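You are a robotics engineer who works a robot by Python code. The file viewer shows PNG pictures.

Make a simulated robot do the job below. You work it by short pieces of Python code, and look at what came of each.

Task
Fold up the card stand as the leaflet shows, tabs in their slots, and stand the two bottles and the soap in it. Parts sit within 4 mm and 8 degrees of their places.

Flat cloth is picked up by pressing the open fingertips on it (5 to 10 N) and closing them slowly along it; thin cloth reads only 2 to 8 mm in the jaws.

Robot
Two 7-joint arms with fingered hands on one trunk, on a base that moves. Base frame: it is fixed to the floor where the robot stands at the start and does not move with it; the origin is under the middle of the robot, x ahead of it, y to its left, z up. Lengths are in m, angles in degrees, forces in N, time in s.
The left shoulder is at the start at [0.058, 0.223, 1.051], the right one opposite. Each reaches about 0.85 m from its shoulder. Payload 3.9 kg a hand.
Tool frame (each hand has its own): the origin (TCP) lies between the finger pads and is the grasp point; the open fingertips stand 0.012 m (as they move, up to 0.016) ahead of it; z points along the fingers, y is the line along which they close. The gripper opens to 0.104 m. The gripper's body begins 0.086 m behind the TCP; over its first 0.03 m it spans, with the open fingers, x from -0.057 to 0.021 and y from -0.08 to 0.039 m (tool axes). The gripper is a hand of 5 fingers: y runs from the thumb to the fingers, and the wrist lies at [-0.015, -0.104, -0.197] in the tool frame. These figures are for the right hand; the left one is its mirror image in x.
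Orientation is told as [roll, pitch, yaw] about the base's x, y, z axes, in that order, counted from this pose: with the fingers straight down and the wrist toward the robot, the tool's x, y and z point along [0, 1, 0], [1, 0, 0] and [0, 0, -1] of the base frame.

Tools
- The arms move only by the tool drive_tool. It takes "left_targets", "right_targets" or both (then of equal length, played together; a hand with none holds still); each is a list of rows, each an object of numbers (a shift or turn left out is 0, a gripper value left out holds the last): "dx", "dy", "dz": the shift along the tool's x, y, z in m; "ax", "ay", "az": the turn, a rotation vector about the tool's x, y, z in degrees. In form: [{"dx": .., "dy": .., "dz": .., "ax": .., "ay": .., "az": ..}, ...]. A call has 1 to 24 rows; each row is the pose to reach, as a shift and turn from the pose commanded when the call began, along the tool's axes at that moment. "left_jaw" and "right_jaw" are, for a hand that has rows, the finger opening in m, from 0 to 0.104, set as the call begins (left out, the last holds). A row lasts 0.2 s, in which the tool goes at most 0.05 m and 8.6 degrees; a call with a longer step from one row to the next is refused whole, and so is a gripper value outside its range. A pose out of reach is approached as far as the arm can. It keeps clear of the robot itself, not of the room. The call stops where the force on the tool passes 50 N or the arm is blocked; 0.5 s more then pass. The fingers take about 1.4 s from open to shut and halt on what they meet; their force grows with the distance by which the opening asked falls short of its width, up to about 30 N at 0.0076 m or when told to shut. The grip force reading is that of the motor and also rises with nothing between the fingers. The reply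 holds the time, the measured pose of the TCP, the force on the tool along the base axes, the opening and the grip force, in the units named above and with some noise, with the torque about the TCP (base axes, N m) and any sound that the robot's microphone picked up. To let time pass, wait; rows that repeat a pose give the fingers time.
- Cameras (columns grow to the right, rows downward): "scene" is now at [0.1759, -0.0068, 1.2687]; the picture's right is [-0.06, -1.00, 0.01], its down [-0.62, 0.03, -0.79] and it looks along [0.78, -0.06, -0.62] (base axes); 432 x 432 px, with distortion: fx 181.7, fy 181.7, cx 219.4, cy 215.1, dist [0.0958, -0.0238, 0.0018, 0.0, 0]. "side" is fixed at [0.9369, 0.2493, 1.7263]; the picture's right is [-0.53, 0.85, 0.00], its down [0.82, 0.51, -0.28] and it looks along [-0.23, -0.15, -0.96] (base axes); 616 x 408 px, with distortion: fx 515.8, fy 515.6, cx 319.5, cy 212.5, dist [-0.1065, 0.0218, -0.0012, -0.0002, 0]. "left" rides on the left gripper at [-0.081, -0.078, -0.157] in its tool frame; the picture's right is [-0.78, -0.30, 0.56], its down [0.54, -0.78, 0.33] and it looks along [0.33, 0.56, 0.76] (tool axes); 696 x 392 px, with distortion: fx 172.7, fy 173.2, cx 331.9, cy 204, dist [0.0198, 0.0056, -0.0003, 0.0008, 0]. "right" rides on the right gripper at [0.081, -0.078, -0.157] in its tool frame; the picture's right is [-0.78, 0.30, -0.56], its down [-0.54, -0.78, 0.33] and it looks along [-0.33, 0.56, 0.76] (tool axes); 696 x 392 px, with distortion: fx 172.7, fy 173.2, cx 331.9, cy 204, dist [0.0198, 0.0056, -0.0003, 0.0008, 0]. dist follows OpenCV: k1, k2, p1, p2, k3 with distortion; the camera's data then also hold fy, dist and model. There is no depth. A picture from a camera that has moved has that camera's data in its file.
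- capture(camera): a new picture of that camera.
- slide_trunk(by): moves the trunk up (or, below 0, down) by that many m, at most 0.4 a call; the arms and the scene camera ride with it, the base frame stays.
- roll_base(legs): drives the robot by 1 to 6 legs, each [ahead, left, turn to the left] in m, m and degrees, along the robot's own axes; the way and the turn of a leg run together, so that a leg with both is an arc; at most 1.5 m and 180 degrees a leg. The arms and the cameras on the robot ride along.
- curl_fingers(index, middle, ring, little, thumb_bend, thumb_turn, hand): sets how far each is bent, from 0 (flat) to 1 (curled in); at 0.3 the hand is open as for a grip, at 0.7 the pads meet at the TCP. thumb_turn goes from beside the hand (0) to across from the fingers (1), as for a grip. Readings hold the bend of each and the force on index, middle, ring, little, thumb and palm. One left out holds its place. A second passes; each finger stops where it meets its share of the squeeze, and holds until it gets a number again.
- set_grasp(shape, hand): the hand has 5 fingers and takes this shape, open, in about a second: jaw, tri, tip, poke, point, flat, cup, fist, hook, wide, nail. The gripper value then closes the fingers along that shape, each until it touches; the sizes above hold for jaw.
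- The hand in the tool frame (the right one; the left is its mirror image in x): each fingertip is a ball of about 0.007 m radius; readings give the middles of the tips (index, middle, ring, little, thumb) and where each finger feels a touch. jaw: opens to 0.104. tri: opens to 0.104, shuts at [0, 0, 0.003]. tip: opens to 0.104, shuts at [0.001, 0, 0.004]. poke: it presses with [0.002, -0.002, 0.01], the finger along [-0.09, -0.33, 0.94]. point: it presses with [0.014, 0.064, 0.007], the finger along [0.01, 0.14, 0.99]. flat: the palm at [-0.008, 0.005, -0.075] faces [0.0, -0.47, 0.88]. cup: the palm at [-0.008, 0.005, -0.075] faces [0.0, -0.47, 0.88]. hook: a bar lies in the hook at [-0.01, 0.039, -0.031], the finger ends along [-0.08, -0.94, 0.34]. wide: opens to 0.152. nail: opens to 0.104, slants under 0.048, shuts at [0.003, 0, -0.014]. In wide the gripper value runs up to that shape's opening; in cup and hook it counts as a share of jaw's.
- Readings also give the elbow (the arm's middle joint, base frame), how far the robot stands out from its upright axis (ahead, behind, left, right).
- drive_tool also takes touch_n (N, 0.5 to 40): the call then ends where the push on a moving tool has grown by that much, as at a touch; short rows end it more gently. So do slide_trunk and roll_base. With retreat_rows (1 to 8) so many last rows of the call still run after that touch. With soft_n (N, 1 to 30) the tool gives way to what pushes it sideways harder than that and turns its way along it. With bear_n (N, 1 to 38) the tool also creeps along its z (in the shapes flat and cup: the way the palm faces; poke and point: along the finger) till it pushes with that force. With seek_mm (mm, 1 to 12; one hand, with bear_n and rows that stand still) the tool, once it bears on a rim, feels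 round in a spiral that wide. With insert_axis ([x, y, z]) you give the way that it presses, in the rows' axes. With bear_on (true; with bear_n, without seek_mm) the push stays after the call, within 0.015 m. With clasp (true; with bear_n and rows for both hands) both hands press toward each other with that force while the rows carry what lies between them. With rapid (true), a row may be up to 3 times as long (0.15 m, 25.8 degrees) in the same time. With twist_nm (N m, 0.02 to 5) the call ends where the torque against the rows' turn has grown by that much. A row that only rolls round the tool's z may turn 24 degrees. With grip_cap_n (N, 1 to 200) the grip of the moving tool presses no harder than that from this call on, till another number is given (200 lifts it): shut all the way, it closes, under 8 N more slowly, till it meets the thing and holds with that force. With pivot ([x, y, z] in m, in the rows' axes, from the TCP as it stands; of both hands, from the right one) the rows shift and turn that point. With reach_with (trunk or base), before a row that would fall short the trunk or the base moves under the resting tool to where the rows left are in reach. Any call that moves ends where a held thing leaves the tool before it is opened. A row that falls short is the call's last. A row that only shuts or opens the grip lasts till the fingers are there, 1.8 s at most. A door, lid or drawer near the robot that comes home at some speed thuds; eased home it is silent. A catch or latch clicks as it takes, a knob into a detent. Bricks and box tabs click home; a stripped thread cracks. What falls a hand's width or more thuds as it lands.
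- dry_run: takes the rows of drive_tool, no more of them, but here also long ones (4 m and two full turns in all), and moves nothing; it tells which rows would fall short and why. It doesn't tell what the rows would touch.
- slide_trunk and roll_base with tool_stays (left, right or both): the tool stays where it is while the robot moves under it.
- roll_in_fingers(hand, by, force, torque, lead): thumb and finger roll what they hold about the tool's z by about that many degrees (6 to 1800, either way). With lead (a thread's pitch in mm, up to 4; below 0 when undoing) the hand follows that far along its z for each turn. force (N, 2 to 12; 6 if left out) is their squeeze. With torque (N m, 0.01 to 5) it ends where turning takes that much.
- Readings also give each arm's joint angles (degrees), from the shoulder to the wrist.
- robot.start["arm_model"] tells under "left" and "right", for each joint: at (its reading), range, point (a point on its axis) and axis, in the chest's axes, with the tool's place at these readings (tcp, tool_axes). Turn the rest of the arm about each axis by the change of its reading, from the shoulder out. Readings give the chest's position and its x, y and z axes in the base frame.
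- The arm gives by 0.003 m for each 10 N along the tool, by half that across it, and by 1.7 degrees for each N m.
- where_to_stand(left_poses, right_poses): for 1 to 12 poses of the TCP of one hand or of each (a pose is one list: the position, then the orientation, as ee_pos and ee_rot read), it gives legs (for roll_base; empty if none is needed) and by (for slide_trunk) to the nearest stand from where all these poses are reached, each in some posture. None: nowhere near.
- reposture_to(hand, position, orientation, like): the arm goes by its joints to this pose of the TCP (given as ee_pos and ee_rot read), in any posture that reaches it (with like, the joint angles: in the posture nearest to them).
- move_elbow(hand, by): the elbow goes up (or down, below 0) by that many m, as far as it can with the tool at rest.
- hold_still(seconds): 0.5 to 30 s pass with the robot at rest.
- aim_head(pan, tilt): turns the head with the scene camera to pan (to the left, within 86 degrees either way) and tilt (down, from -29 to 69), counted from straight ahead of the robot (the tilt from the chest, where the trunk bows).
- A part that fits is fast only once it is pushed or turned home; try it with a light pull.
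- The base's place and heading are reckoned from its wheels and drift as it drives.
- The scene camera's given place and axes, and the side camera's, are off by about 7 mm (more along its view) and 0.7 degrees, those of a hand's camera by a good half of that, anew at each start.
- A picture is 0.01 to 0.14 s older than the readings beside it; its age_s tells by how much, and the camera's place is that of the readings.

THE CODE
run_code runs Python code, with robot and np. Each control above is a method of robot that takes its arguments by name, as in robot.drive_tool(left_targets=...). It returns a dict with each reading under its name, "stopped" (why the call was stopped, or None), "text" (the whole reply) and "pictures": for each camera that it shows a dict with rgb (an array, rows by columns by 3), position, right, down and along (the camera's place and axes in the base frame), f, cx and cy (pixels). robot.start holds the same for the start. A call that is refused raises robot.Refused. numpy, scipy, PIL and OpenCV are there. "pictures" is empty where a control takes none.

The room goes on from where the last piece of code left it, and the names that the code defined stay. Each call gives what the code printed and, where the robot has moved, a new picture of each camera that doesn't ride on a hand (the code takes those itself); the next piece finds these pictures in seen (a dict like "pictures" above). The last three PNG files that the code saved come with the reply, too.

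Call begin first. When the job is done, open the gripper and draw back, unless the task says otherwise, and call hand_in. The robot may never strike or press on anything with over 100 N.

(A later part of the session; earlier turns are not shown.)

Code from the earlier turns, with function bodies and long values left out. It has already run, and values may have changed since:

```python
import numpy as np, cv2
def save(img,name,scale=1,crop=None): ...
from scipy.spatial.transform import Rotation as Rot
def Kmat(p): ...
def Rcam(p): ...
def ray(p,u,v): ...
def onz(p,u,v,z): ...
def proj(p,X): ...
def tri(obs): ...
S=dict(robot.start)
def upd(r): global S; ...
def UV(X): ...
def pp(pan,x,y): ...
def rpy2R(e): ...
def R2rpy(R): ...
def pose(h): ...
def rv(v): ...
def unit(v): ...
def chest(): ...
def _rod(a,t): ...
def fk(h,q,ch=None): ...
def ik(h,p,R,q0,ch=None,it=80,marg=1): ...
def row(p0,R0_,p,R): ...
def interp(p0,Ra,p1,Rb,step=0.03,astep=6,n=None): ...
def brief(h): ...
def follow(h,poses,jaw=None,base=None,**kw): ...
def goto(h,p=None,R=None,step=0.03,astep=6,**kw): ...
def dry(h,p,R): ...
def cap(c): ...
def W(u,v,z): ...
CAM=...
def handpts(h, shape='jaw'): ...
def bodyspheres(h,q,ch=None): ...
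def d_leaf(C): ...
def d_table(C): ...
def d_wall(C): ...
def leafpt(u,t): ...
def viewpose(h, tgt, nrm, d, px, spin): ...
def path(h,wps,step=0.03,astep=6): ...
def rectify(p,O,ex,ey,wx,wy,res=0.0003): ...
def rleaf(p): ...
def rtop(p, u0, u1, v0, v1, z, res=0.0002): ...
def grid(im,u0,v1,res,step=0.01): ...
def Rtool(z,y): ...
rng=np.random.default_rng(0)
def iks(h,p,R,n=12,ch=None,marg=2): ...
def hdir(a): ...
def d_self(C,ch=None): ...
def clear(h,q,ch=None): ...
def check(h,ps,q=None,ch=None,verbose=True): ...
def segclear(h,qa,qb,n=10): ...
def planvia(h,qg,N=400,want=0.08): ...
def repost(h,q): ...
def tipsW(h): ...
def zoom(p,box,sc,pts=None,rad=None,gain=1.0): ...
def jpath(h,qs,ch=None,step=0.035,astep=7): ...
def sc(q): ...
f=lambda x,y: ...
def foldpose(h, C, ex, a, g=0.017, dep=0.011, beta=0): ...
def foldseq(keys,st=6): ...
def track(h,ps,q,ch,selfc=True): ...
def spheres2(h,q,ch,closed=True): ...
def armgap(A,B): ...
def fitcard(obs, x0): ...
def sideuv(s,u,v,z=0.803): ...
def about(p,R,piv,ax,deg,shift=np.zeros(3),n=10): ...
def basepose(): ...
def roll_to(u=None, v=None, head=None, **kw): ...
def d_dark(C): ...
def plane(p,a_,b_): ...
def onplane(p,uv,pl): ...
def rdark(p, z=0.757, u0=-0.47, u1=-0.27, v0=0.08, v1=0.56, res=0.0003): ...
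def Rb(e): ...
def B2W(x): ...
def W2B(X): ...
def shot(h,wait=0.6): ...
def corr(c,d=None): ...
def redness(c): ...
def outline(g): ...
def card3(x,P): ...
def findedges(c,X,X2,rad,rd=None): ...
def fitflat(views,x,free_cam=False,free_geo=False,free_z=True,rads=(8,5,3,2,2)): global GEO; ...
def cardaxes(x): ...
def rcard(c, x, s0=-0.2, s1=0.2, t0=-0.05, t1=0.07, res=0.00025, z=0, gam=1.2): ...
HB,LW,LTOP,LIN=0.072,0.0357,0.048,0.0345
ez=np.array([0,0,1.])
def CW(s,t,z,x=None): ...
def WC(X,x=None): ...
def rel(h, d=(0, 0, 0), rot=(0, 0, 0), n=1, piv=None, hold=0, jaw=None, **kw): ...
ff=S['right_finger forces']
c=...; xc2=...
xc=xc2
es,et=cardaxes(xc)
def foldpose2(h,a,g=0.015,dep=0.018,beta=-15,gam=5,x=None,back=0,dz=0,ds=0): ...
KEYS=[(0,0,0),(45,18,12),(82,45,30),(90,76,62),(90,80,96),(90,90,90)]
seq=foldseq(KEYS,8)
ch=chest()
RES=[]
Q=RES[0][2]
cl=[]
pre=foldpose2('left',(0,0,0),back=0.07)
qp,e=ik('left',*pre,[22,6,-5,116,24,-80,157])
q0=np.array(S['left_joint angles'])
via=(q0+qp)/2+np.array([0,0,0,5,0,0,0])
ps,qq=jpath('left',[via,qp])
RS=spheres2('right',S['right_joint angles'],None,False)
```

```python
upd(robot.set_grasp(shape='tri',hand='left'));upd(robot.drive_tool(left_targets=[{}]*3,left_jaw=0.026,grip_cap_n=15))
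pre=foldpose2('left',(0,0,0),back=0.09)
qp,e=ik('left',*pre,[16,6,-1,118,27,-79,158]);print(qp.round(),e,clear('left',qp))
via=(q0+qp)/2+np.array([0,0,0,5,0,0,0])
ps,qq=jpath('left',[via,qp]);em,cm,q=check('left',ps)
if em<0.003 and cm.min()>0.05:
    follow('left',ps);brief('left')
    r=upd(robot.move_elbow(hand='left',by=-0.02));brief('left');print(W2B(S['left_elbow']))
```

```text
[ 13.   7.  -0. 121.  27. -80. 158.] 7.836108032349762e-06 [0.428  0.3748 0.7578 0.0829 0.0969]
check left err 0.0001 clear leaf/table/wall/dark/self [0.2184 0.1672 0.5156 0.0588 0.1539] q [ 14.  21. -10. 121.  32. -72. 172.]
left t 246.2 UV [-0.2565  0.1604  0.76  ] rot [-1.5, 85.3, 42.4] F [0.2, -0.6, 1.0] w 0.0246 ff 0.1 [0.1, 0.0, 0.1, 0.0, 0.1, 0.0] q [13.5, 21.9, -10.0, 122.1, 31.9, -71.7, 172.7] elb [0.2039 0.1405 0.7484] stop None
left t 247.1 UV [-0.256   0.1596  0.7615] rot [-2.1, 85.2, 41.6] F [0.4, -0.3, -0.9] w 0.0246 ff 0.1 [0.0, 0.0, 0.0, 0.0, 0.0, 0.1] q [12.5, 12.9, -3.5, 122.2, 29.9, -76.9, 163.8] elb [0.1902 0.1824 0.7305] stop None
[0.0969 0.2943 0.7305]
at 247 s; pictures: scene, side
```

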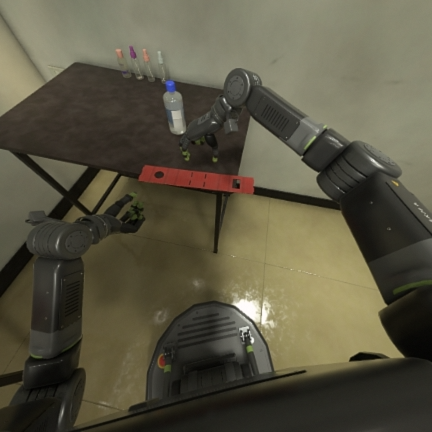

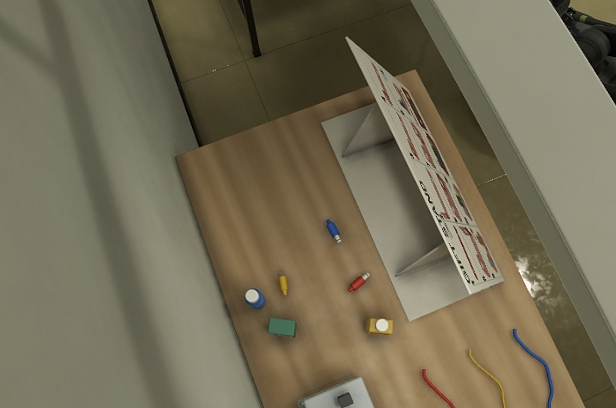

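```python
r=upd(robot.move_elbow(hand='left',by=-0.01));brief('left')
psF=[foldpose2('left',a_) for a_ in seq]
em,m,sm,Q=track('left',path('left',[psF[0]])+psF,S['left_joint angles'],chest());print(em,m,sm,Q[-1].round())
SL=[spheres2('left',q,None) for q in Q];A=(np.vstack([s_[0] for s_ in SL]),np.concatenate([s_[1] for s_ in SL]))
for e_ in[(20,-8,35),(25,-10,45),(30,-5,40),(30,-15,55),(20,-15,55),(35,0,30),(25,-20,70),(15,-25,80)]:
    Rh=Rb(e_);ph=CW(-0.045,-0.012,0.010)
    qh,e=ik('right',ph,Rh,S['right_joint angles']);B=spheres2('right',qh,None)
    cp=dict(c);cp['position']=ph+Rh@CAM['right'][0];cp['right'],cp['down'],cp['along']=(Rh@CAM['right'][1]).T
    print(e_,round(e,4),round(armgap(A,B),3),round(armgap(A,(B[0][9:],B[1][9:])),3),qh.round(),'finger',WC(xc[:3]+Rh@[-0.09,-0.33,0.94]).round(2),'cam',WC(cp['position']).round(3),proj(cp,[CW(0.024,0.018,0),CW(0.024,-0.018,0)]).round().tolist())
```

```text
left t 247.8 UV [-0.2562  0.1601  0.7617] rot [-2.1, 85.2, 41.6] F [0.6, -0.5, 0.0] w 0.0246 ff 0.1 [0.0, 0.1, 0.1, 0.0, 0.0, 0.0] q [12.3, 6.9, 0.3, 122.2, 28.0, -79.9, 158.0] elb [0.1817 0.2164 0.728 ] stop None
0.0001454447351384044 13.891672102274356 0.06447275237164465 [  74.   33. -111.   88. -103.  -46.   70.]
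(20, -8, 35) 0.0 0.035 0.035 [ 70.  39. -66.  88.  80. -46.   9.] finger [-0.    0.31 -0.95] cam [-0.108  0.072  0.174] [[288.0, 198.0], [314.0, 195.0]]
(25, -10, 45) 0.0001 0.033 0.063 [ 68.  35. -60.  77.  98. -53. -15.] finger [ 0.01  0.36 -0.93] cam [-0.134  0.049  0.171] [[297.0, 198.0], [323.0, 197.0]]
(30, -5, 40) 0.0 0.036 0.069 [ 69.  34. -61.  76.  98. -55.  -7.] finger [ 0.01  0.47 -0.88] cam [-0.125  0.035  0.18 ] [[294.0, 200.0], [320.0, 196.0]]
(30, -15, 55) 0.0 0.031 0.067 [ 67.  30. -55.  64. 112. -64. -36.] finger [ 0.04  0.4  -0.92] cam [-0.161  0.023  0.162] [[306.0, 201.0], [331.0, 203.0]]
(20, -15, 55) 0.0 0.026 0.057 [ 67.  34. -57.  75. 103. -55. -31.] finger [ 0.    0.25 -0.97] cam [-0.151  0.052  0.16 ] [[304.0, 196.0], [329.0, 200.0]]
(35, 0, 30) 0.0 0.036 0.078 [ 69.  36. -63.  78.  94. -52.   8.] finger [ 0.09  0.56 -0.82] cam [-0.116  0.027  0.187] [[287.0, 206.0], [313.0, 197.0]]
(25, -20, 70) 0.0 0.024 0.061 [ 70.  24. -54.  52. 116. -75. -55.] finger [ 0.02  0.32 -0.95] cam [-0.178  0.008  0.15 ] [[317.0, 201.0], [341.0, 208.0]]
(15, -25, 80) 0.0 0.021 0.057 [ 69.  25. -53.  53. 118. -76. -67.] finger [ 0.08  0.16 -0.98] cam [-0.192  0.014  0.134] [[321.0, 202.0], [342.0, 214.0]]
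at 248 s; pictures: scene, side
```

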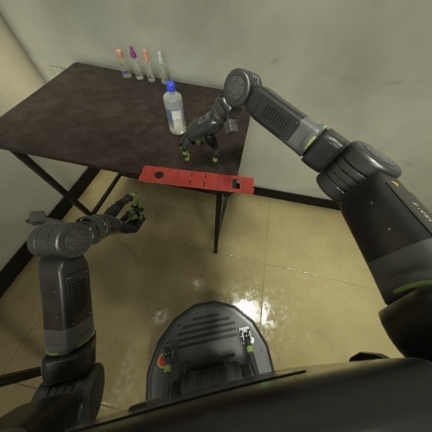

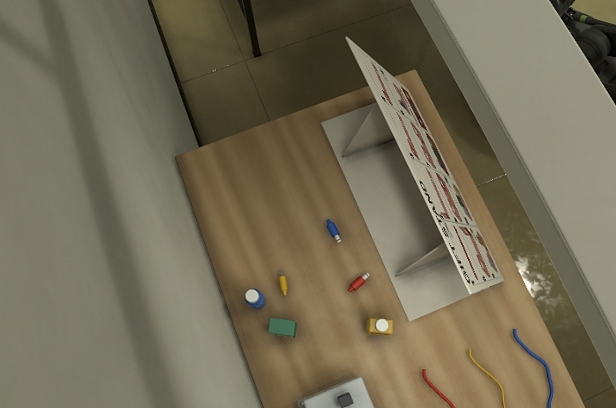

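```python
Rh=Rb((22,-12,42))
ps=path('right',[(CW(-0.05,-0.012,0.06),Rh)]);check('right',ps);follow('right',ps)
upd(robot.set_grasp(shape='poke',hand='right'));print(S['right_fingertips'],S['right_bend'])
tip=np.array(S['right_fingertips'][0])
goto('right',CW(-0.047,-0.012,0.018)-Rh@tip,Rh,step=0.01);upd(robot.hold_still(seconds=0.6));print(WC(tipsW('right')))
c=shot('right');xq,_,_=fitflat([c],xc,free_z=False);save(zoom(c,(180,100,440,300),6),'a.png')
r=rel('right',(0,0,-0.016),n=12,touch_n=3);brief('right')
r=rel('right',(0,0,-0.0025),n=3,hold=3);brief('right');print(WC(tipsW('right'))[0],S['right_touch'],S.get('right_mean force'))
```

```text
check right err 0.0 clear leaf/table/wall/dark/self [0.9011 0.8458 0.9996 0.0414 0.2106] q [ 71.  40. -60.  87.  93. -51.  -4.]
[[0.0018, 0.0021, 0.0039], [-0.0085, -0.0042, -0.0432], [-0.0249, -0.0062, -0.0523], [-0.039, -0.0087, -0.0555], [0.0143, 0.0017, -0.0378]] [0.7, 0.9, 0.93, 0.92, 1.0, 0.89]
[[-0.0459 -0.0101  0.0173]
 [-0.0721 -0.0268  0.0577]
 [-0.0842 -0.0402  0.0586]
 [-0.0947 -0.0509  0.0597]
 [-0.0631 -0.0143  0.057 ]]
n 111 med 0.15 card [-0.3787  0.3221  0.7607] 274.16 cam [0.3211 1.6893 1.029 ] [-0.1684 -0.2383 -0.3541] geo [ 36.0634 191.0888  24.0445   1.9533   7.5981  28.3715 132.2578  15.7502 132.0735  12.7512  20.8739]
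STOP stopped in row 12 (right hand): the force on the tool changed by as much as was asked; the commanded pose now lies on the row's line, as far along as the tool got
right t 257.3 UV [-0.3944  0.3718  0.768 ] rot [21.9, -12.1, -64.2] F [0.6, -0.6, 0.6] w 0.0 ff 0.1 [0.6, 0.1, 0.1, 0.0, 0.1, 0.1] q [66.6, 38.8, -61.6, 84.5, 91.8, -46.1, -8.3] elb [-0.2304  0.7835  0.9138] stop stopped in row 12 (right hand): the force on the tool changed by as much as was asked; the commanded pose now lies on the row's line, as far along as the tool got
right t 258.5 UV [-0.3946  0.3719  0.7677] rot [22.0, -12.2, -64.2] F [0.1, 1.1, 3.9] w 0.0 ff 0.0 [2.9, 0.0, 0.0, 0.0, 0.0, 0.1] q [66.5, 38.7, -61.5, 84.3, 92.0, -46.1, -8.5] elb [-0.2319  0.784   0.9114] stop None
[-0.0493 -0.0084  0.0048] [[-0.003, 0.0019, 0.0097], None, None, None, None] [-0.16, 0.14, 3.25]
at 259 s; pictures: scene, side, a.png
```

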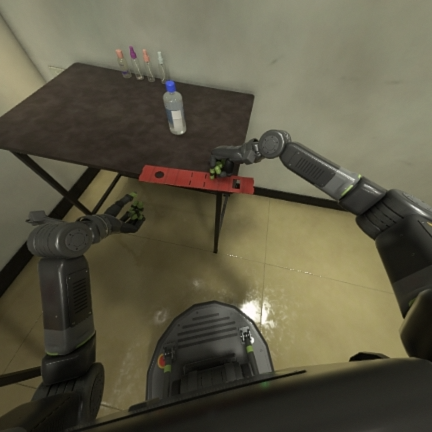

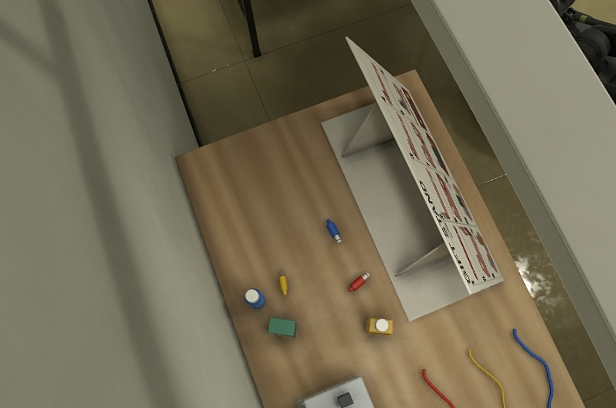

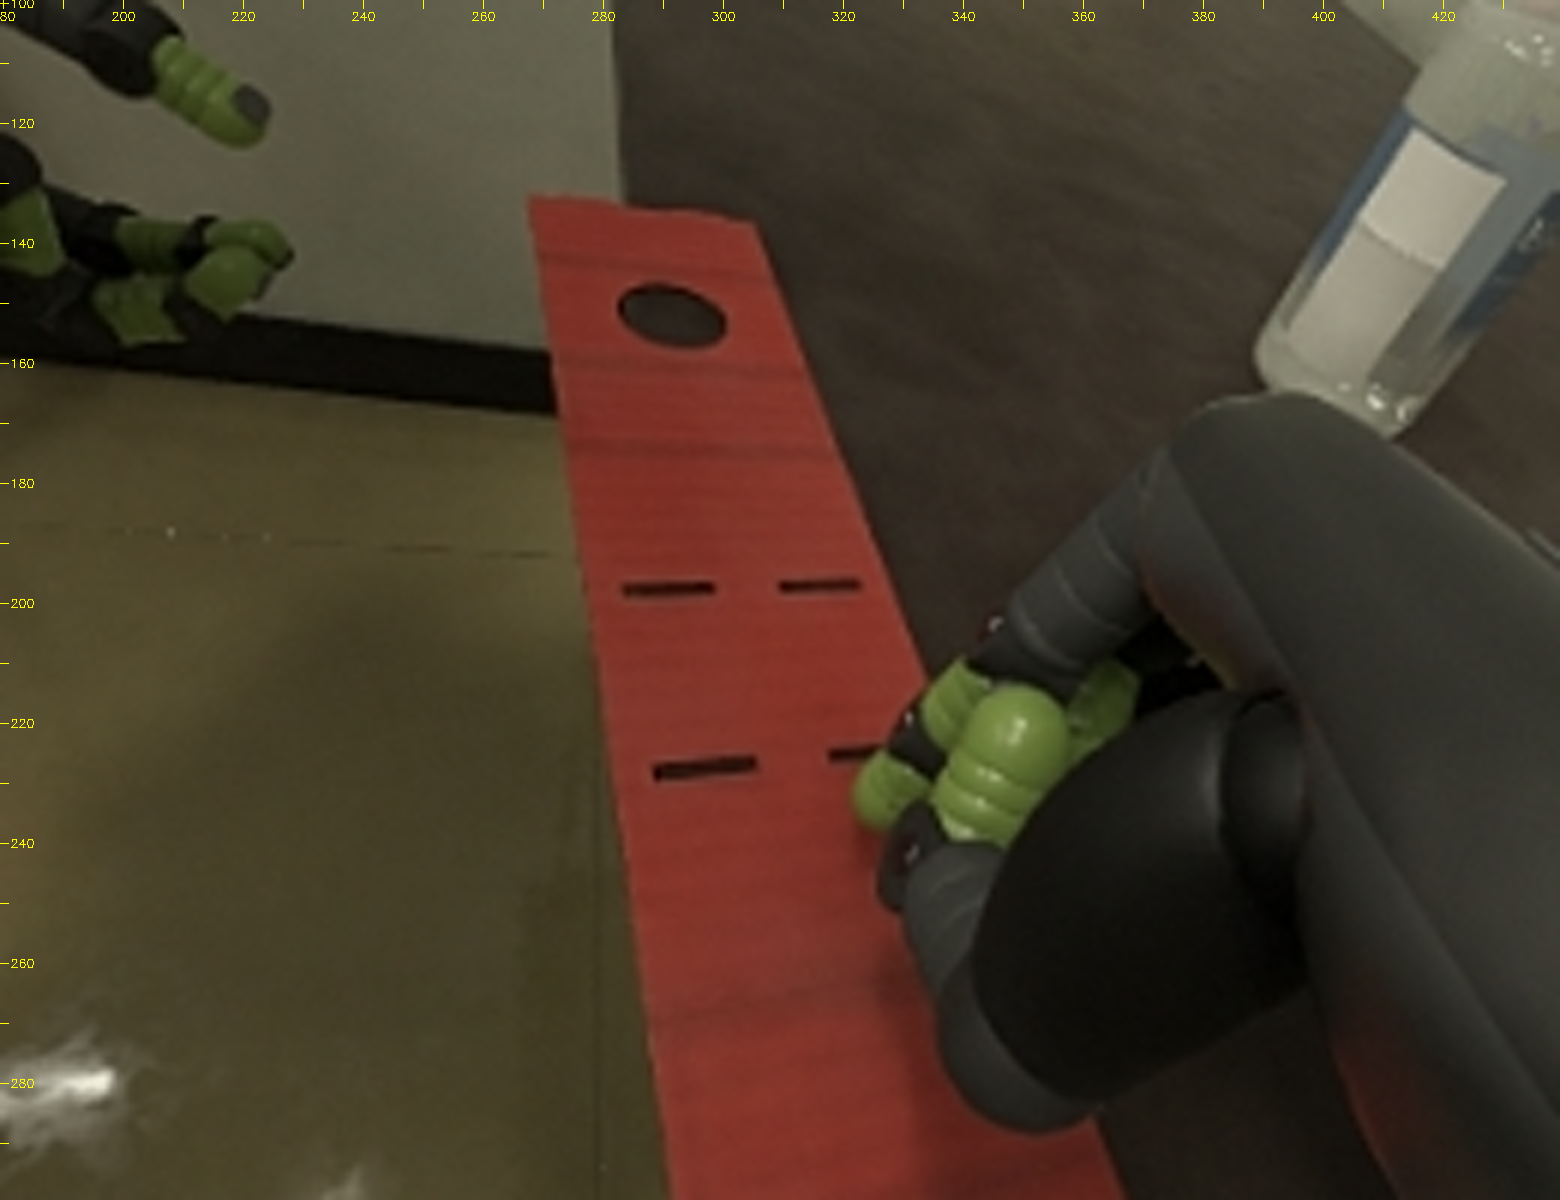

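```python
for k in range(4):
    if S['right_finger forces'][0]>8.5:break
    r=rel('right',(0,0,-0.0018),n=2,hold=3);print(S.get('right_mean force'),S['right_finger forces'][0],WC(tipsW('right'))[0])
c=shot('right');xq,_,_=fitflat([c],xc,free_z=False)
save(zoom(corr(c),(170,90,370,250),7.5,np.vstack([tipsW('left'),tipsW('right')[:1]]),0.007),'a.png')
```

```text
[-1.13, 1.44, 7.56] 7.6 [-0.0474 -0.0087  0.005 ]
[-0.57, 1.25, 8.75] 8.7 [-0.0475 -0.0088  0.005 ]
n 126 med 0.21 card [-0.3802  0.3232  0.7607] 273.99 cam [0.3211 1.6893 1.029 ] [-0.1684 -0.2383 -0.3541] geo [ 36.0634 191.0888  24.0445   1.9533   7.5981  28.3715 132.2578  15.7502 132.0735  12.7512  20.8739]
at 261 s; pictures: scene, side, a.png
```

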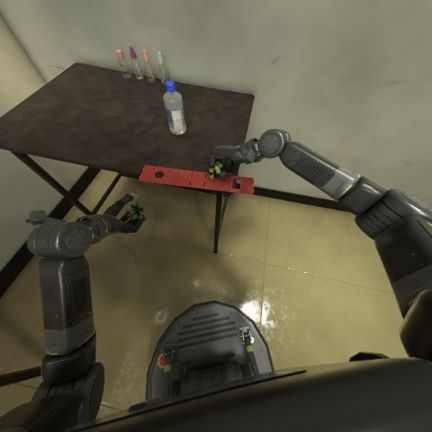

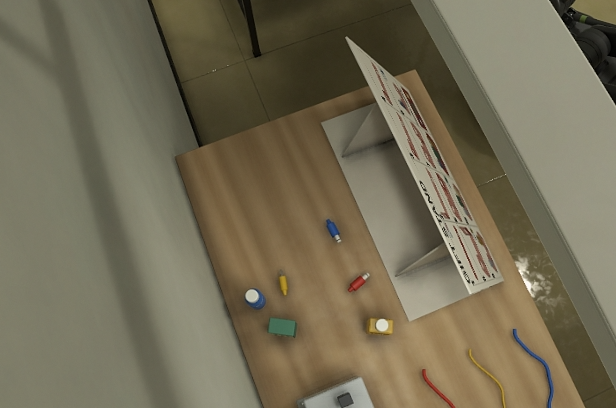

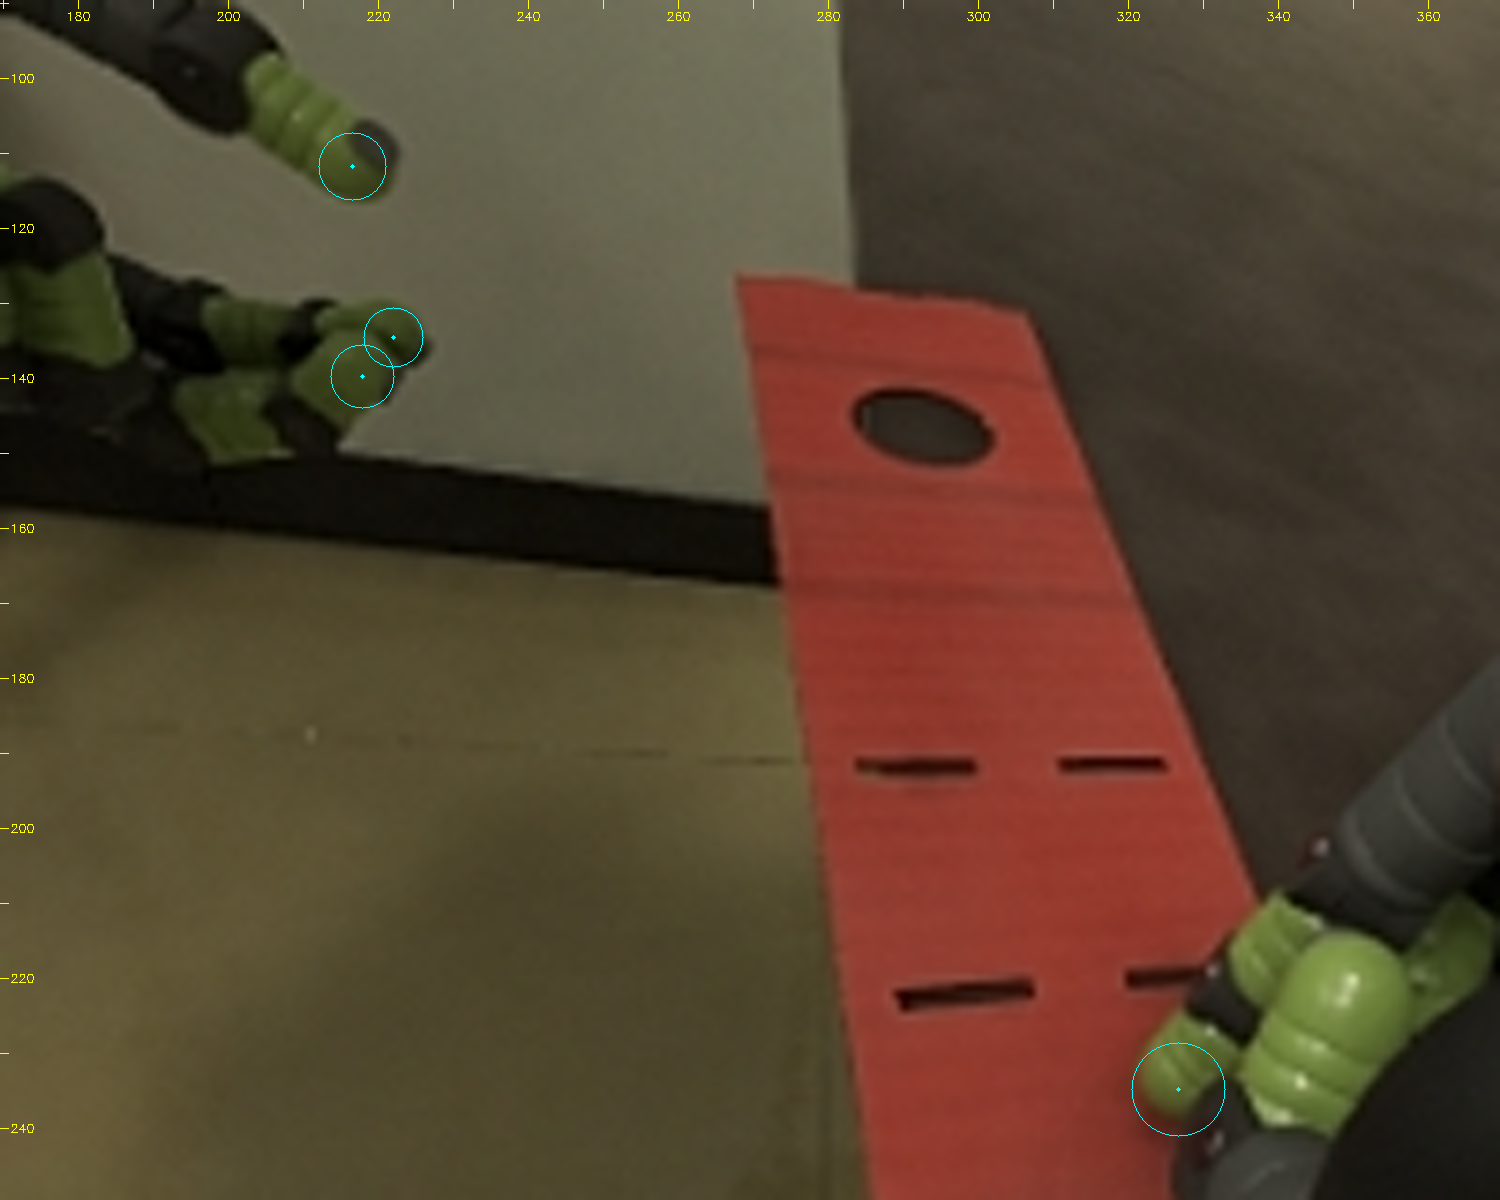

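```python
xc=(xc+xq)/2;es,et=cardaxes(xc)
def perr(h,p,R):
    p0,Ra=pose(h);return np.linalg.norm(p-p0),np.degrees(Rot.from_matrix(Ra.T@R).magnitude())
def servo(h,p,R,step=0.01,tol=0.0008,n=2,**kw):
    r=goto(h,p,R,step=step,**kw)
    for k in range(n):
        upd(robot.hold_still(seconds=0.5));e=perr(h,p,R)
        if e[0]<tol and e[1]<0.5 or S['stopped']:break
        p0,Ra=pose(h);rw=row(p0,Ra,p,R);upd(robot.drive_tool(**{h+'_targets':[rw]*3}))
    print('servo',h,np.round(perr(h,p,R),4));return r
servo('left',*foldpose2('left',(0,0,0),back=0.035));brief('left')
r=servo('left',*foldpose2('left',(0,0,0)),step=0.006);brief('left');print(WC(tipsW('left')),S['right_finger forces'])
c=cap('right');c['hand']='right'
save(zoom(corr(c),(220,90,340,190),12,tipsW('left'),0.007),'a.png')
l=cap('left');save(zoom(l,(260,130,480,320),6,tipsW('left'),0.007,1.2),'b.png')
```

```text
servo left [0.0015 0.1414]
left t 266.4 UV [-0.3114  0.156   0.7585] rot [-0.9, 85.1, 42.6] F [0.9, -0.6, 0.3] w 0.0246 ff 0.0 [0.0, 0.1, 0.0, 0.0, 0.1, 0.0] q [21.2, 4.6, -1.9, 111.4, 25.8, -78.5, 157.2] elb [0.131  0.212  0.7334] stop None
servo left [0.0006 0.3944]
left t 271.2 UV [-0.3469  0.1531  0.7597] rot [4.5, 85.0, 48.0] F [0.0, 0.0, 0.5] w 0.0246 ff 0.0 [0.1, 0.0, 0.1, 0.1, 0.0, 0.1] q [26.8, 3.7, -3.2, 103.9, 25.3, -76.6, 157.3] elb [0.1025 0.2041 0.7439] stop None
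[[ 0.1793  0.016  -0.0213]
 [ 0.163   0.0208 -0.0216]
 [ 0.1619  0.0793  0.0111]
 [ 0.1528  0.0872  0.0126]
 [ 0.1711  0.016   0.0192]] [5.8, 0.0, 0.0, 0.1, 0.1, 0.0]
at 271 s; pictures: scene, side, a.png, b.png
```

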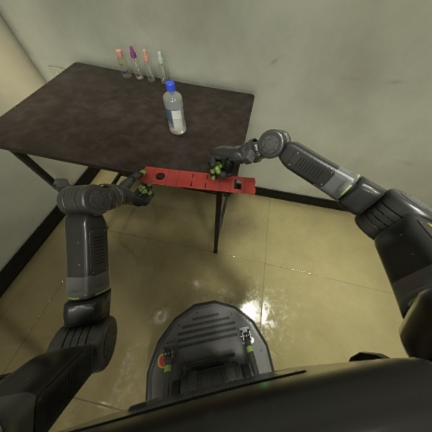

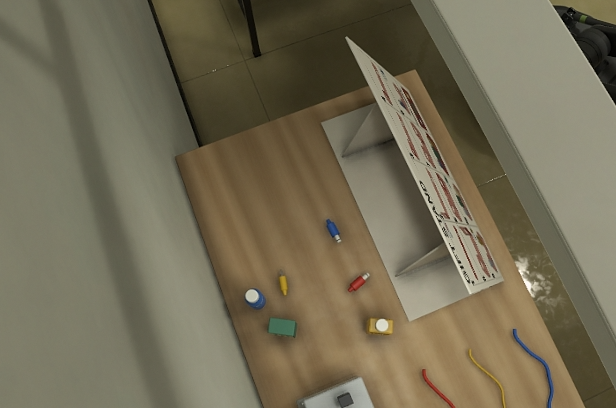

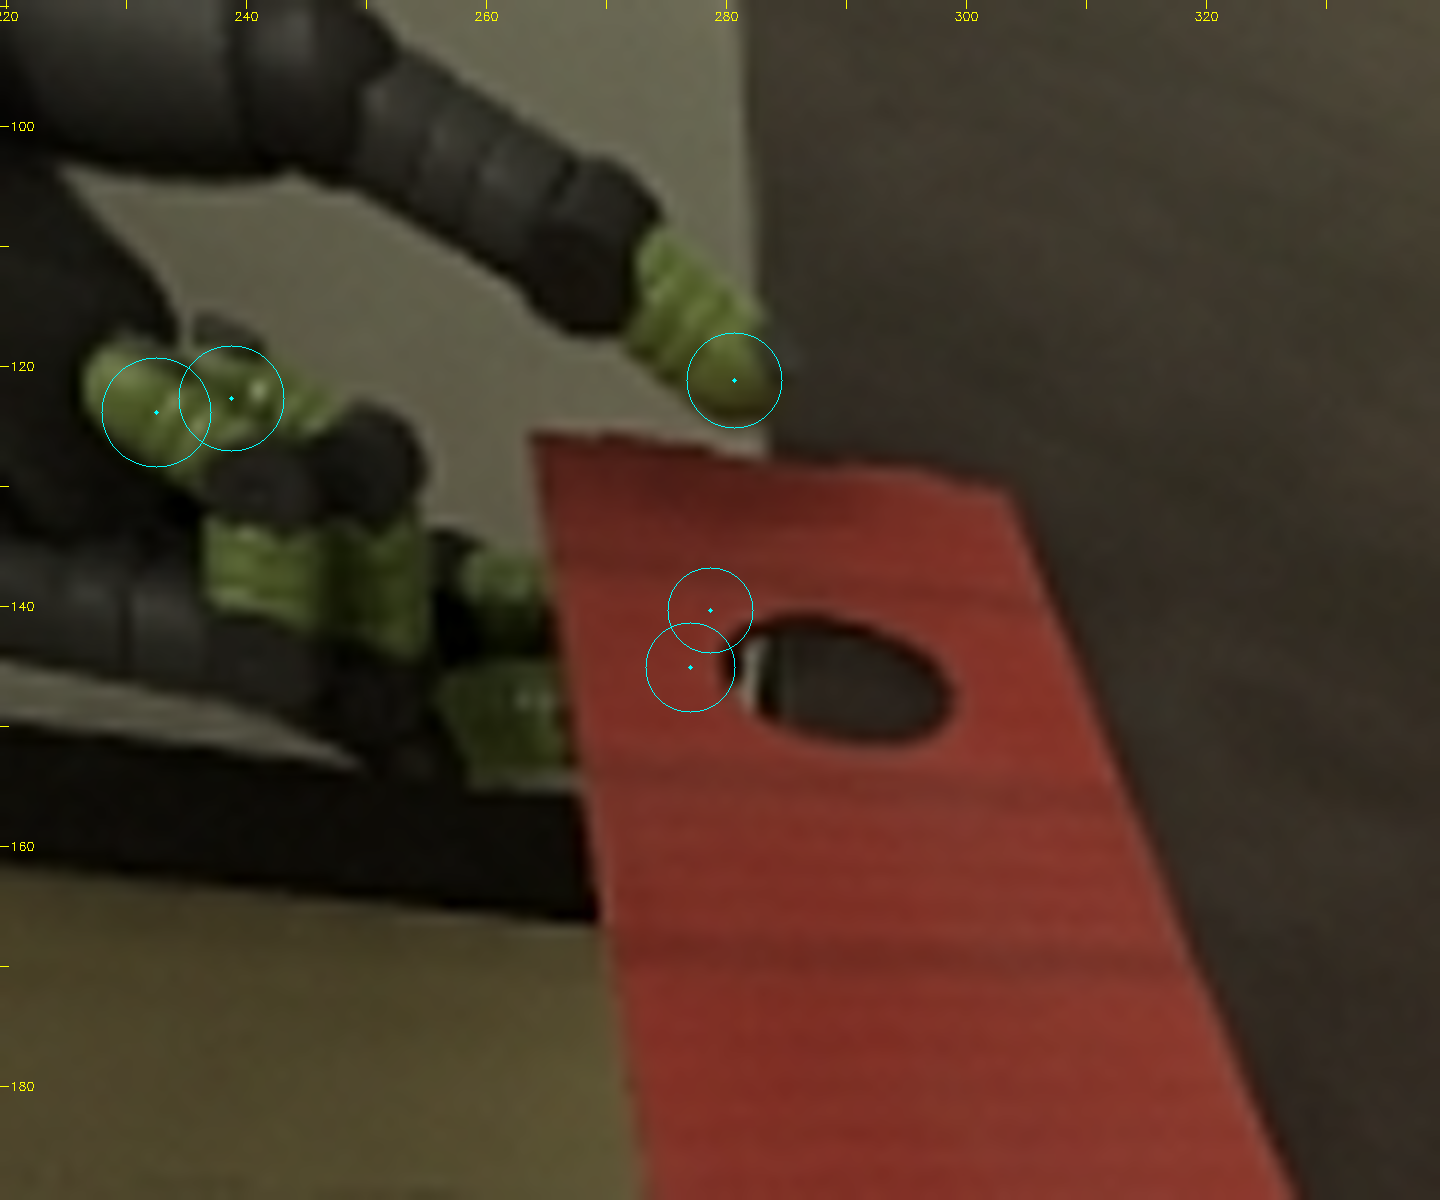

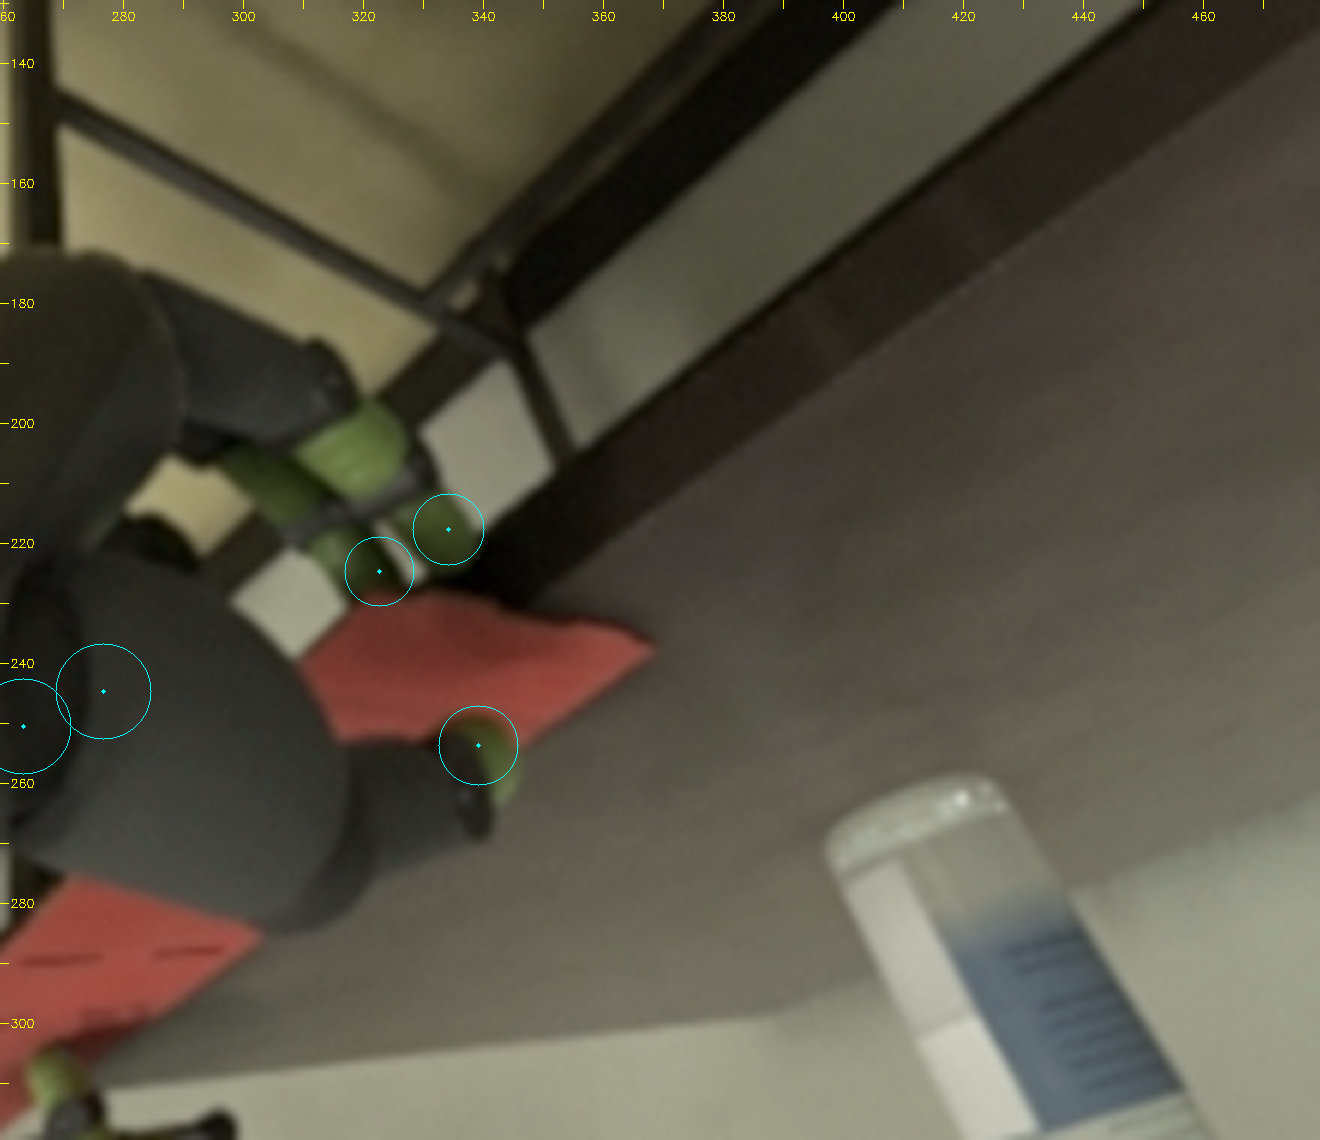

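```python
for k in range(2):
    c=shot('right',2.0);xq,_,_=fitflat([c],xc,free_z=False);brief('right');print(WC(tipsW('right'))[0],S['right_mean force'],S['right_fingertips'][0],S['chest position'])
save(rcard(c,xq),'a.png')
```

```text
n 110 med 0.15 card [-0.3766  0.3274  0.7607] 274.97 cam [0.3211 1.6893 1.029 ] [-0.1684 -0.2383 -0.3541] geo [ 36.0634 191.0888  24.0445   1.9533   7.5981  28.3715 132.2578  15.7502 132.0735  12.7512  20.8739]
right t 273.2 UV [-0.3965  0.3721  0.7667] rot [22.1, -11.9, -64.4] F [0.2, -0.5, 6.6] w 0.0 ff 0.0 [6.2, 0.0, 0.0, 0.0, 0.1, 0.0] q [66.6, 38.4, -61.5, 83.7, 92.0, -46.4, -8.5] elb [-0.2318  0.7842  0.9153] stop None
[-0.0523 -0.0083  0.0058] [-0.4, 0.81, 6.13] [0.0028, -0.0043, 0.0004] [-0.3021, 0.4134, 1.0569]
n 122 med 0.15 card [-0.3757  0.3306  0.7607] 274.97 cam [0.3211 1.6893 1.029 ] [-0.1684 -0.2383 -0.3541] geo [ 36.0634 191.0888  24.0445   1.9533   7.5981  28.3715 132.2578  15.7502 132.0735  12.7512  20.8739]
right t 275.2 UV [-0.3966  0.3717  0.7664] rot [22.0, -11.8, -64.4] F [-0.8, -2.2, 5.7] w 0.0 ff 0.0 [5.2, 0.1, 0.0, 0.0, 0.1, 0.1] q [66.5, 38.4, -61.5, 83.8, 91.9, -46.3, -8.5] elb [-0.2318  0.7842  0.9153] stop None
[-0.0542 -0.0066  0.0072] [0.66, -1.9, 5.39] [0.0039, -0.0069, -0.0016] [-0.3021, 0.4131, 1.0569]
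at 275 s; pictures: scene, side, a.png
```

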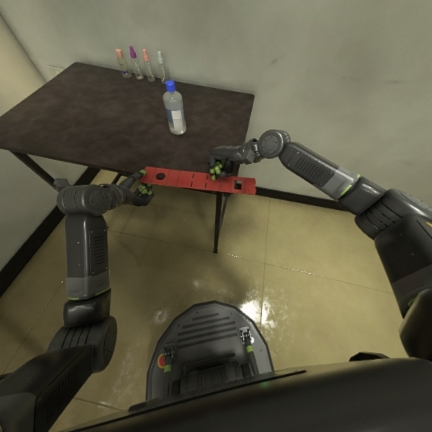

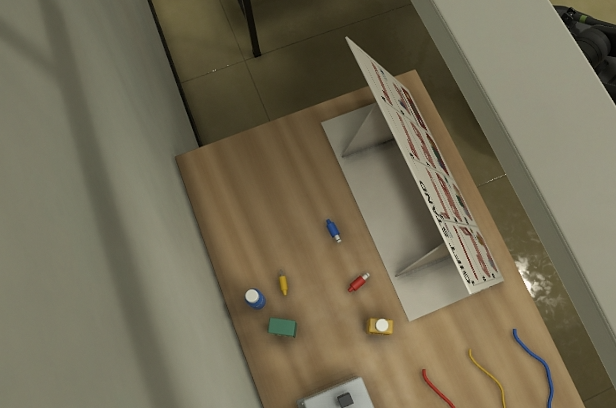

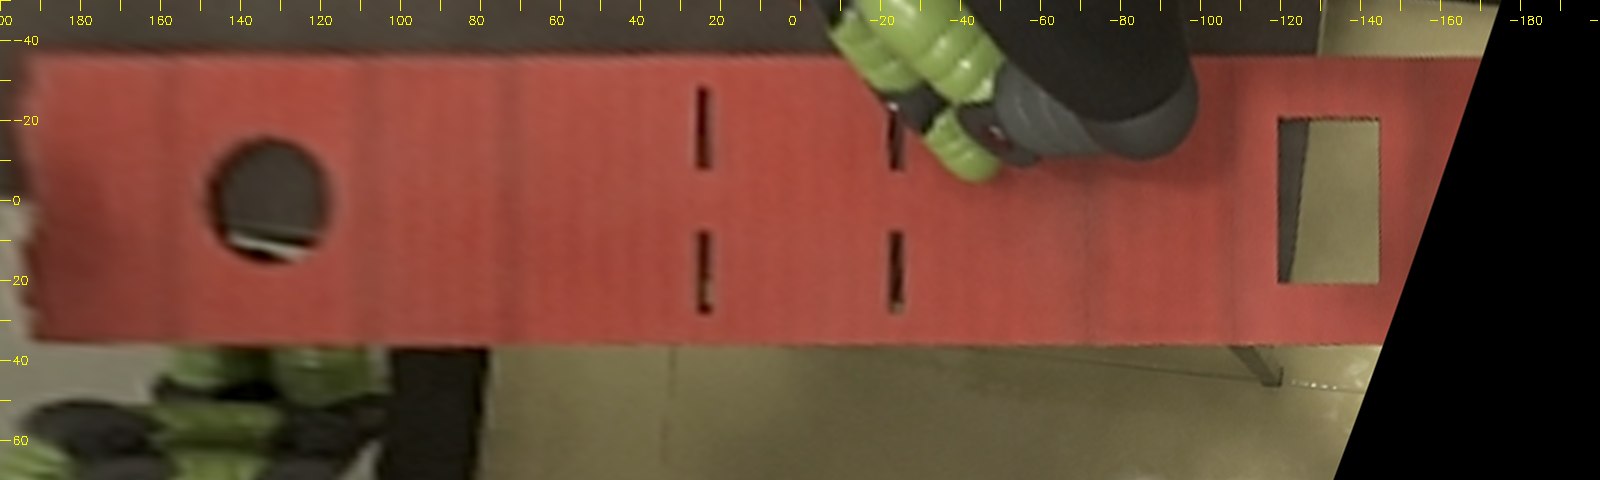

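```python
goto('left',*foldpose2('left',(0,0,0),back=0.05),step=0.012)
rel('right',(0,0,0.012),n=4);rel('right',(0,0,0.04),n=3)
upd(robot.set_grasp(shape='tri',hand='right'));upd(robot.drive_tool(right_targets=[{}]*3,right_jaw=0.0,grip_cap_n=15));print(S['right_fingertips'])
c=shot('right');xq,_,_=fitflat([c],xq,free_z=False);xc=xq;es,et=cardaxes(xc)
psF=[foldpose2('left',a_) for a_ in seq]
em,m,sm,Q=track('left',path('left',[psF[0]])+psF,S['left_joint angles'],chest());print(em,m,sm,Q[-1].round())
SL=[spheres2('left',q,None) for q in Q];A=(np.vstack([s_[0] for s_ in SL]),np.concatenate([s_[1] for s_ in SL]))
for yw in(0,15,30):
  for ti in(4,8):
    yd=rv([0,0,-yw])@es;Rh=Rtool(-ez*np.cos(np.radians(ti))+yd*np.sin(np.radians(ti)),yd);ph=CW(-0.054,-0.012,0.010)
    qh,e=ik('right',ph,Rh,S['right_joint angles']);B=spheres2('right',qh,None)
    cp=dict(c);cp['position']=ph+Rh@CAM['right'][0];cp['right'],cp['down'],cp['along']=(Rh@CAM['right'][1]).T
    print(yw,ti,round(e,4),round(armgap(A,B),3),round(armgap(A,(B[0][9:],B[1][9:])),3),qh.round(),'cam',WC(cp['position']).round(3),proj(cp,[CW(0.024,0.018,0),CW(0.024,-0.018,0)]).round().tolist())
```

```text
[[0.0085, 0.0456, 0.0058], [-0.0083, 0.0017, 0.0038], [-0.0252, -0.0062, -0.0577], [-0.0358, -0.008, -0.0642], [0.0032, 0.0013, -0.0005]]
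n 144 med 0.16 card [-0.375   0.3305  0.7607] 274.61 cam [0.3211 1.6893 1.029 ] [-0.1684 -0.2383 -0.3541] geo [ 36.0634 191.0888  24.0445   1.9533   7.5981  28.3715 132.2578  15.7502 132.0735  12.7512  20.8739]
0.00015466757148731436 13.332019709129725 0.06126072581803638 [  74.   32. -112.   90. -101.  -46.   67.]
0 4 0.0 0.012 0.029 [ 74.  34. -65.  80.  92. -62. -39.] cam [-0.143  0.071  0.161] [[325.0, 179.0], [345.0, 194.0]]
0 8 0.0 0.014 0.033 [ 72.  35. -63.  81.  94. -60. -42.] cam [-0.153  0.071  0.155] [[323.0, 181.0], [343.0, 196.0]]
15 4 0.0 0.017 0.022 [ 74.  37. -68.  89.  80. -55. -16.] cam [-0.118  0.091  0.161] [[311.0, 175.0], [334.0, 186.0]]
15 8 0.0 0.018 0.022 [ 71.  39. -66.  90.  81. -52. -18.] cam [-0.128  0.094  0.155] [[309.0, 178.0], [332.0, 188.0]]
30 4 0.0001 -0.006 -0.006 [ 75.  39. -72.  96.  65. -53.  10.] cam [-0.089  0.104  0.161] [[297.0, 176.0], [322.0, 181.0]]
30 8 0.0001 -0.007 -0.007 [ 72.  41. -70.  98.  63. -49.  10.] cam [-0.098  0.11   0.155] [[295.0, 178.0], [319.0, 183.0]]
at 287 s; pictures: scene, side
```

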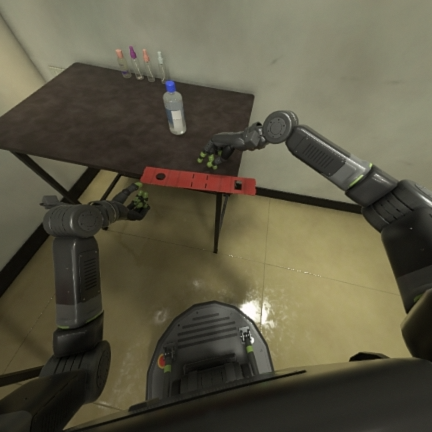

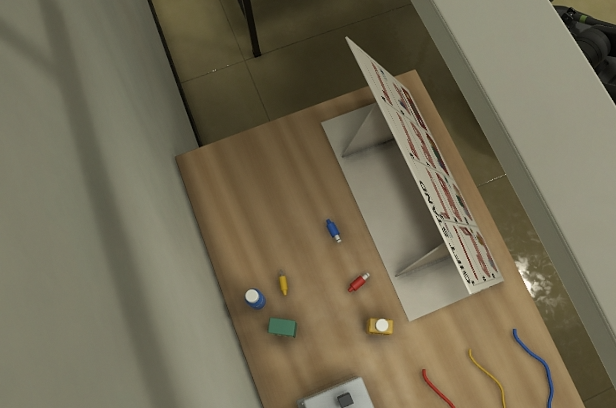

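```python
upd(robot.drive_tool(right_targets=[{}]*3,right_jaw=0.06));print(S['right_fingertips'])
upd(robot.drive_tool(right_targets=[{}]*4,right_jaw=0.0,grip_cap_n=15));print(S['right_fingertips'],S['right_finger forces'])
yd=rv([0,0,-15])@es;Rh=Rtool(-ez+yd*0.14,yd);Rh=Rh@rv([0,7,0]);ph=CW(-0.054,-0.015,0.010)
qh,e=ik('right',ph,Rh,S['right_joint angles']);B=spheres2('right',qh,None)
print(round(armgap(A,B),3),round(armgap(A,(B[0][9:],B[1][9:])),3),WC(ph+Rh@CAM['right'][0]))
if abs(S['right_fingertips'][0][1])<0.01:
    servo('right',ph+[0,0,0.012],Rh,step=0.012);print(WC(tipsW('right')))
    r=rel('right',(0,0,-0.018),n=14,touch_n=3);brief('right')
    for k in range(4):
        r=rel('right',(0,0,-0.0015),n=2,hold=3);print(S.get('right_mean force'),S['right_finger forces'],WC(tipsW('right'))[[0,1,4]].round(4).tolist())
        if S['right_mean force'][2]>7:break
    for k in range(3):
        c=shot('right',3.0);xq,_,_=fitflat([c],xc,free_z=False);print(S['right_mean force'],WC(tipsW('right'))[[0,1,4]].round(4).tolist())
    save(zoom(corr(c),(200,80,420,280),6.5),'a.png')
```

```text
[[0.009, 0.0365, 0.0039], [-0.0085, 0.0374, 0.0041], [-0.0254, -0.0066, -0.0565], [-0.0357, -0.008, -0.0617], [0.0001, -0.038, 0.0037]]
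[[0.0084, 0.0042, 0.004], [-0.0091, 0.0024, 0.0033], [-0.0238, -0.0076, -0.0635], [-0.0357, -0.0082, -0.0682], [-0.0002, -0.0034, 0.0016]] [0.0, 0.0, 0.1, 0.0, 0.0, 0.1]
0.024 0.045 [-0.1344  0.0722  0.1638]
servo right [0.0009 0.5659]
[[-0.0472 -0.0072  0.0203]
 [-0.0533 -0.0236  0.0188]
 [-0.0759 -0.0418  0.0832]
 [-0.0803 -0.0536  0.0877]
 [-0.057  -0.0136  0.0207]]
STOP stopped in row 12 (right hand): the force on the tool changed by as much as was asked; the commanded pose now lies on the row's line, as far along as the tool got
right t 299.9 UV [-0.3922  0.3832  0.7717] rot [6.5, -7.8, -46.2] F [-0.5, -1.2, 1.0] w 0.0001 ff 15.6 [0.0, 0.0, 0.1, 0.0, 0.0, 0.0] q [71.0, 37.1, -63.2, 84.4, 88.8, -55.6, -22.8] elb [-0.2416  0.7752  0.9275] stop stopped in row 12 (right hand): the force on the tool changed by as much as was asked; the commanded pose now lies on the row's line, as far along as the tool got
[0.51, -0.46, 3.64] [0.0, 0.0, 0.0, 0.0, 0.1, 0.1] [[-0.047, -0.0056, 0.0083], [-0.0532, -0.0221, 0.0068], [-0.0568, -0.0121, 0.0087]]
[0.42, 0.05, 5.16] [0.1, 0.1, 0.0, 0.0, 0.0, 0.1] [[-0.0467, -0.0057, 0.0081], [-0.0532, -0.0218, 0.0079], [-0.0564, -0.0122, 0.0085]]
[0.01, 0.77, 7.07] [0.1, 0.0, 0.0, 0.0, 0.0, 0.0] [[-0.0465, -0.0069, 0.0072], [-0.0531, -0.023, 0.007], [-0.0563, -0.0134, 0.0076]]
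n 109 med 0.28 card [-0.3742  0.3302  0.7607] 274.66 cam [0.3211 1.6893 1.029 ] [-0.1684 -0.2383 -0.3541] geo [ 36.0634 191.0888  24.0445   1.9533   7.5981  28.3715 132.2578  15.7502 132.0735  12.7512  20.8739]
[-0.09, 0.98, 7.41] [[-0.0465, -0.0069, 0.0072], [-0.0544, -0.0225, 0.0066], [-0.0563, -0.0134, 0.0076]]
n 116 med 0.32 card [-0.3742  0.3302  0.7607] 274.65 cam [0.3211 1.6893 1.029 ] [-0.1684 -0.2383 -0.3541] geo [ 36.0634 191.0888  24.0445   1.9533   7.5981  28.3715 132.2578  15.7502 132.0735  12.7512  20.8739]
[-0.07, 1.08, 7.29] [[-0.0465, -0.0068, 0.0072], [-0.0543, -0.0224, 0.0066], [-0.0562, -0.0133, 0.0076]]
n 117 med 0.3 card [-0.3742  0.3302  0.7607] 274.65 cam [0.3211 1.6893 1.029 ] [-0.1684 -0.2383 -0.3541] geo [ 36.0634 191.0888  24.0445   1.9533   7.5981  28.3715 132.2578  15.7502 132.0735  12.7512  20.8739]
[0.06, 0.82, 7.3] [[-0.0465, -0.0068, 0.0072], [-0.0543, -0.0224, 0.0066], [-0.0562, -0.0133, 0.0076]]
at 312 s; pictures: scene, side, a.png
```

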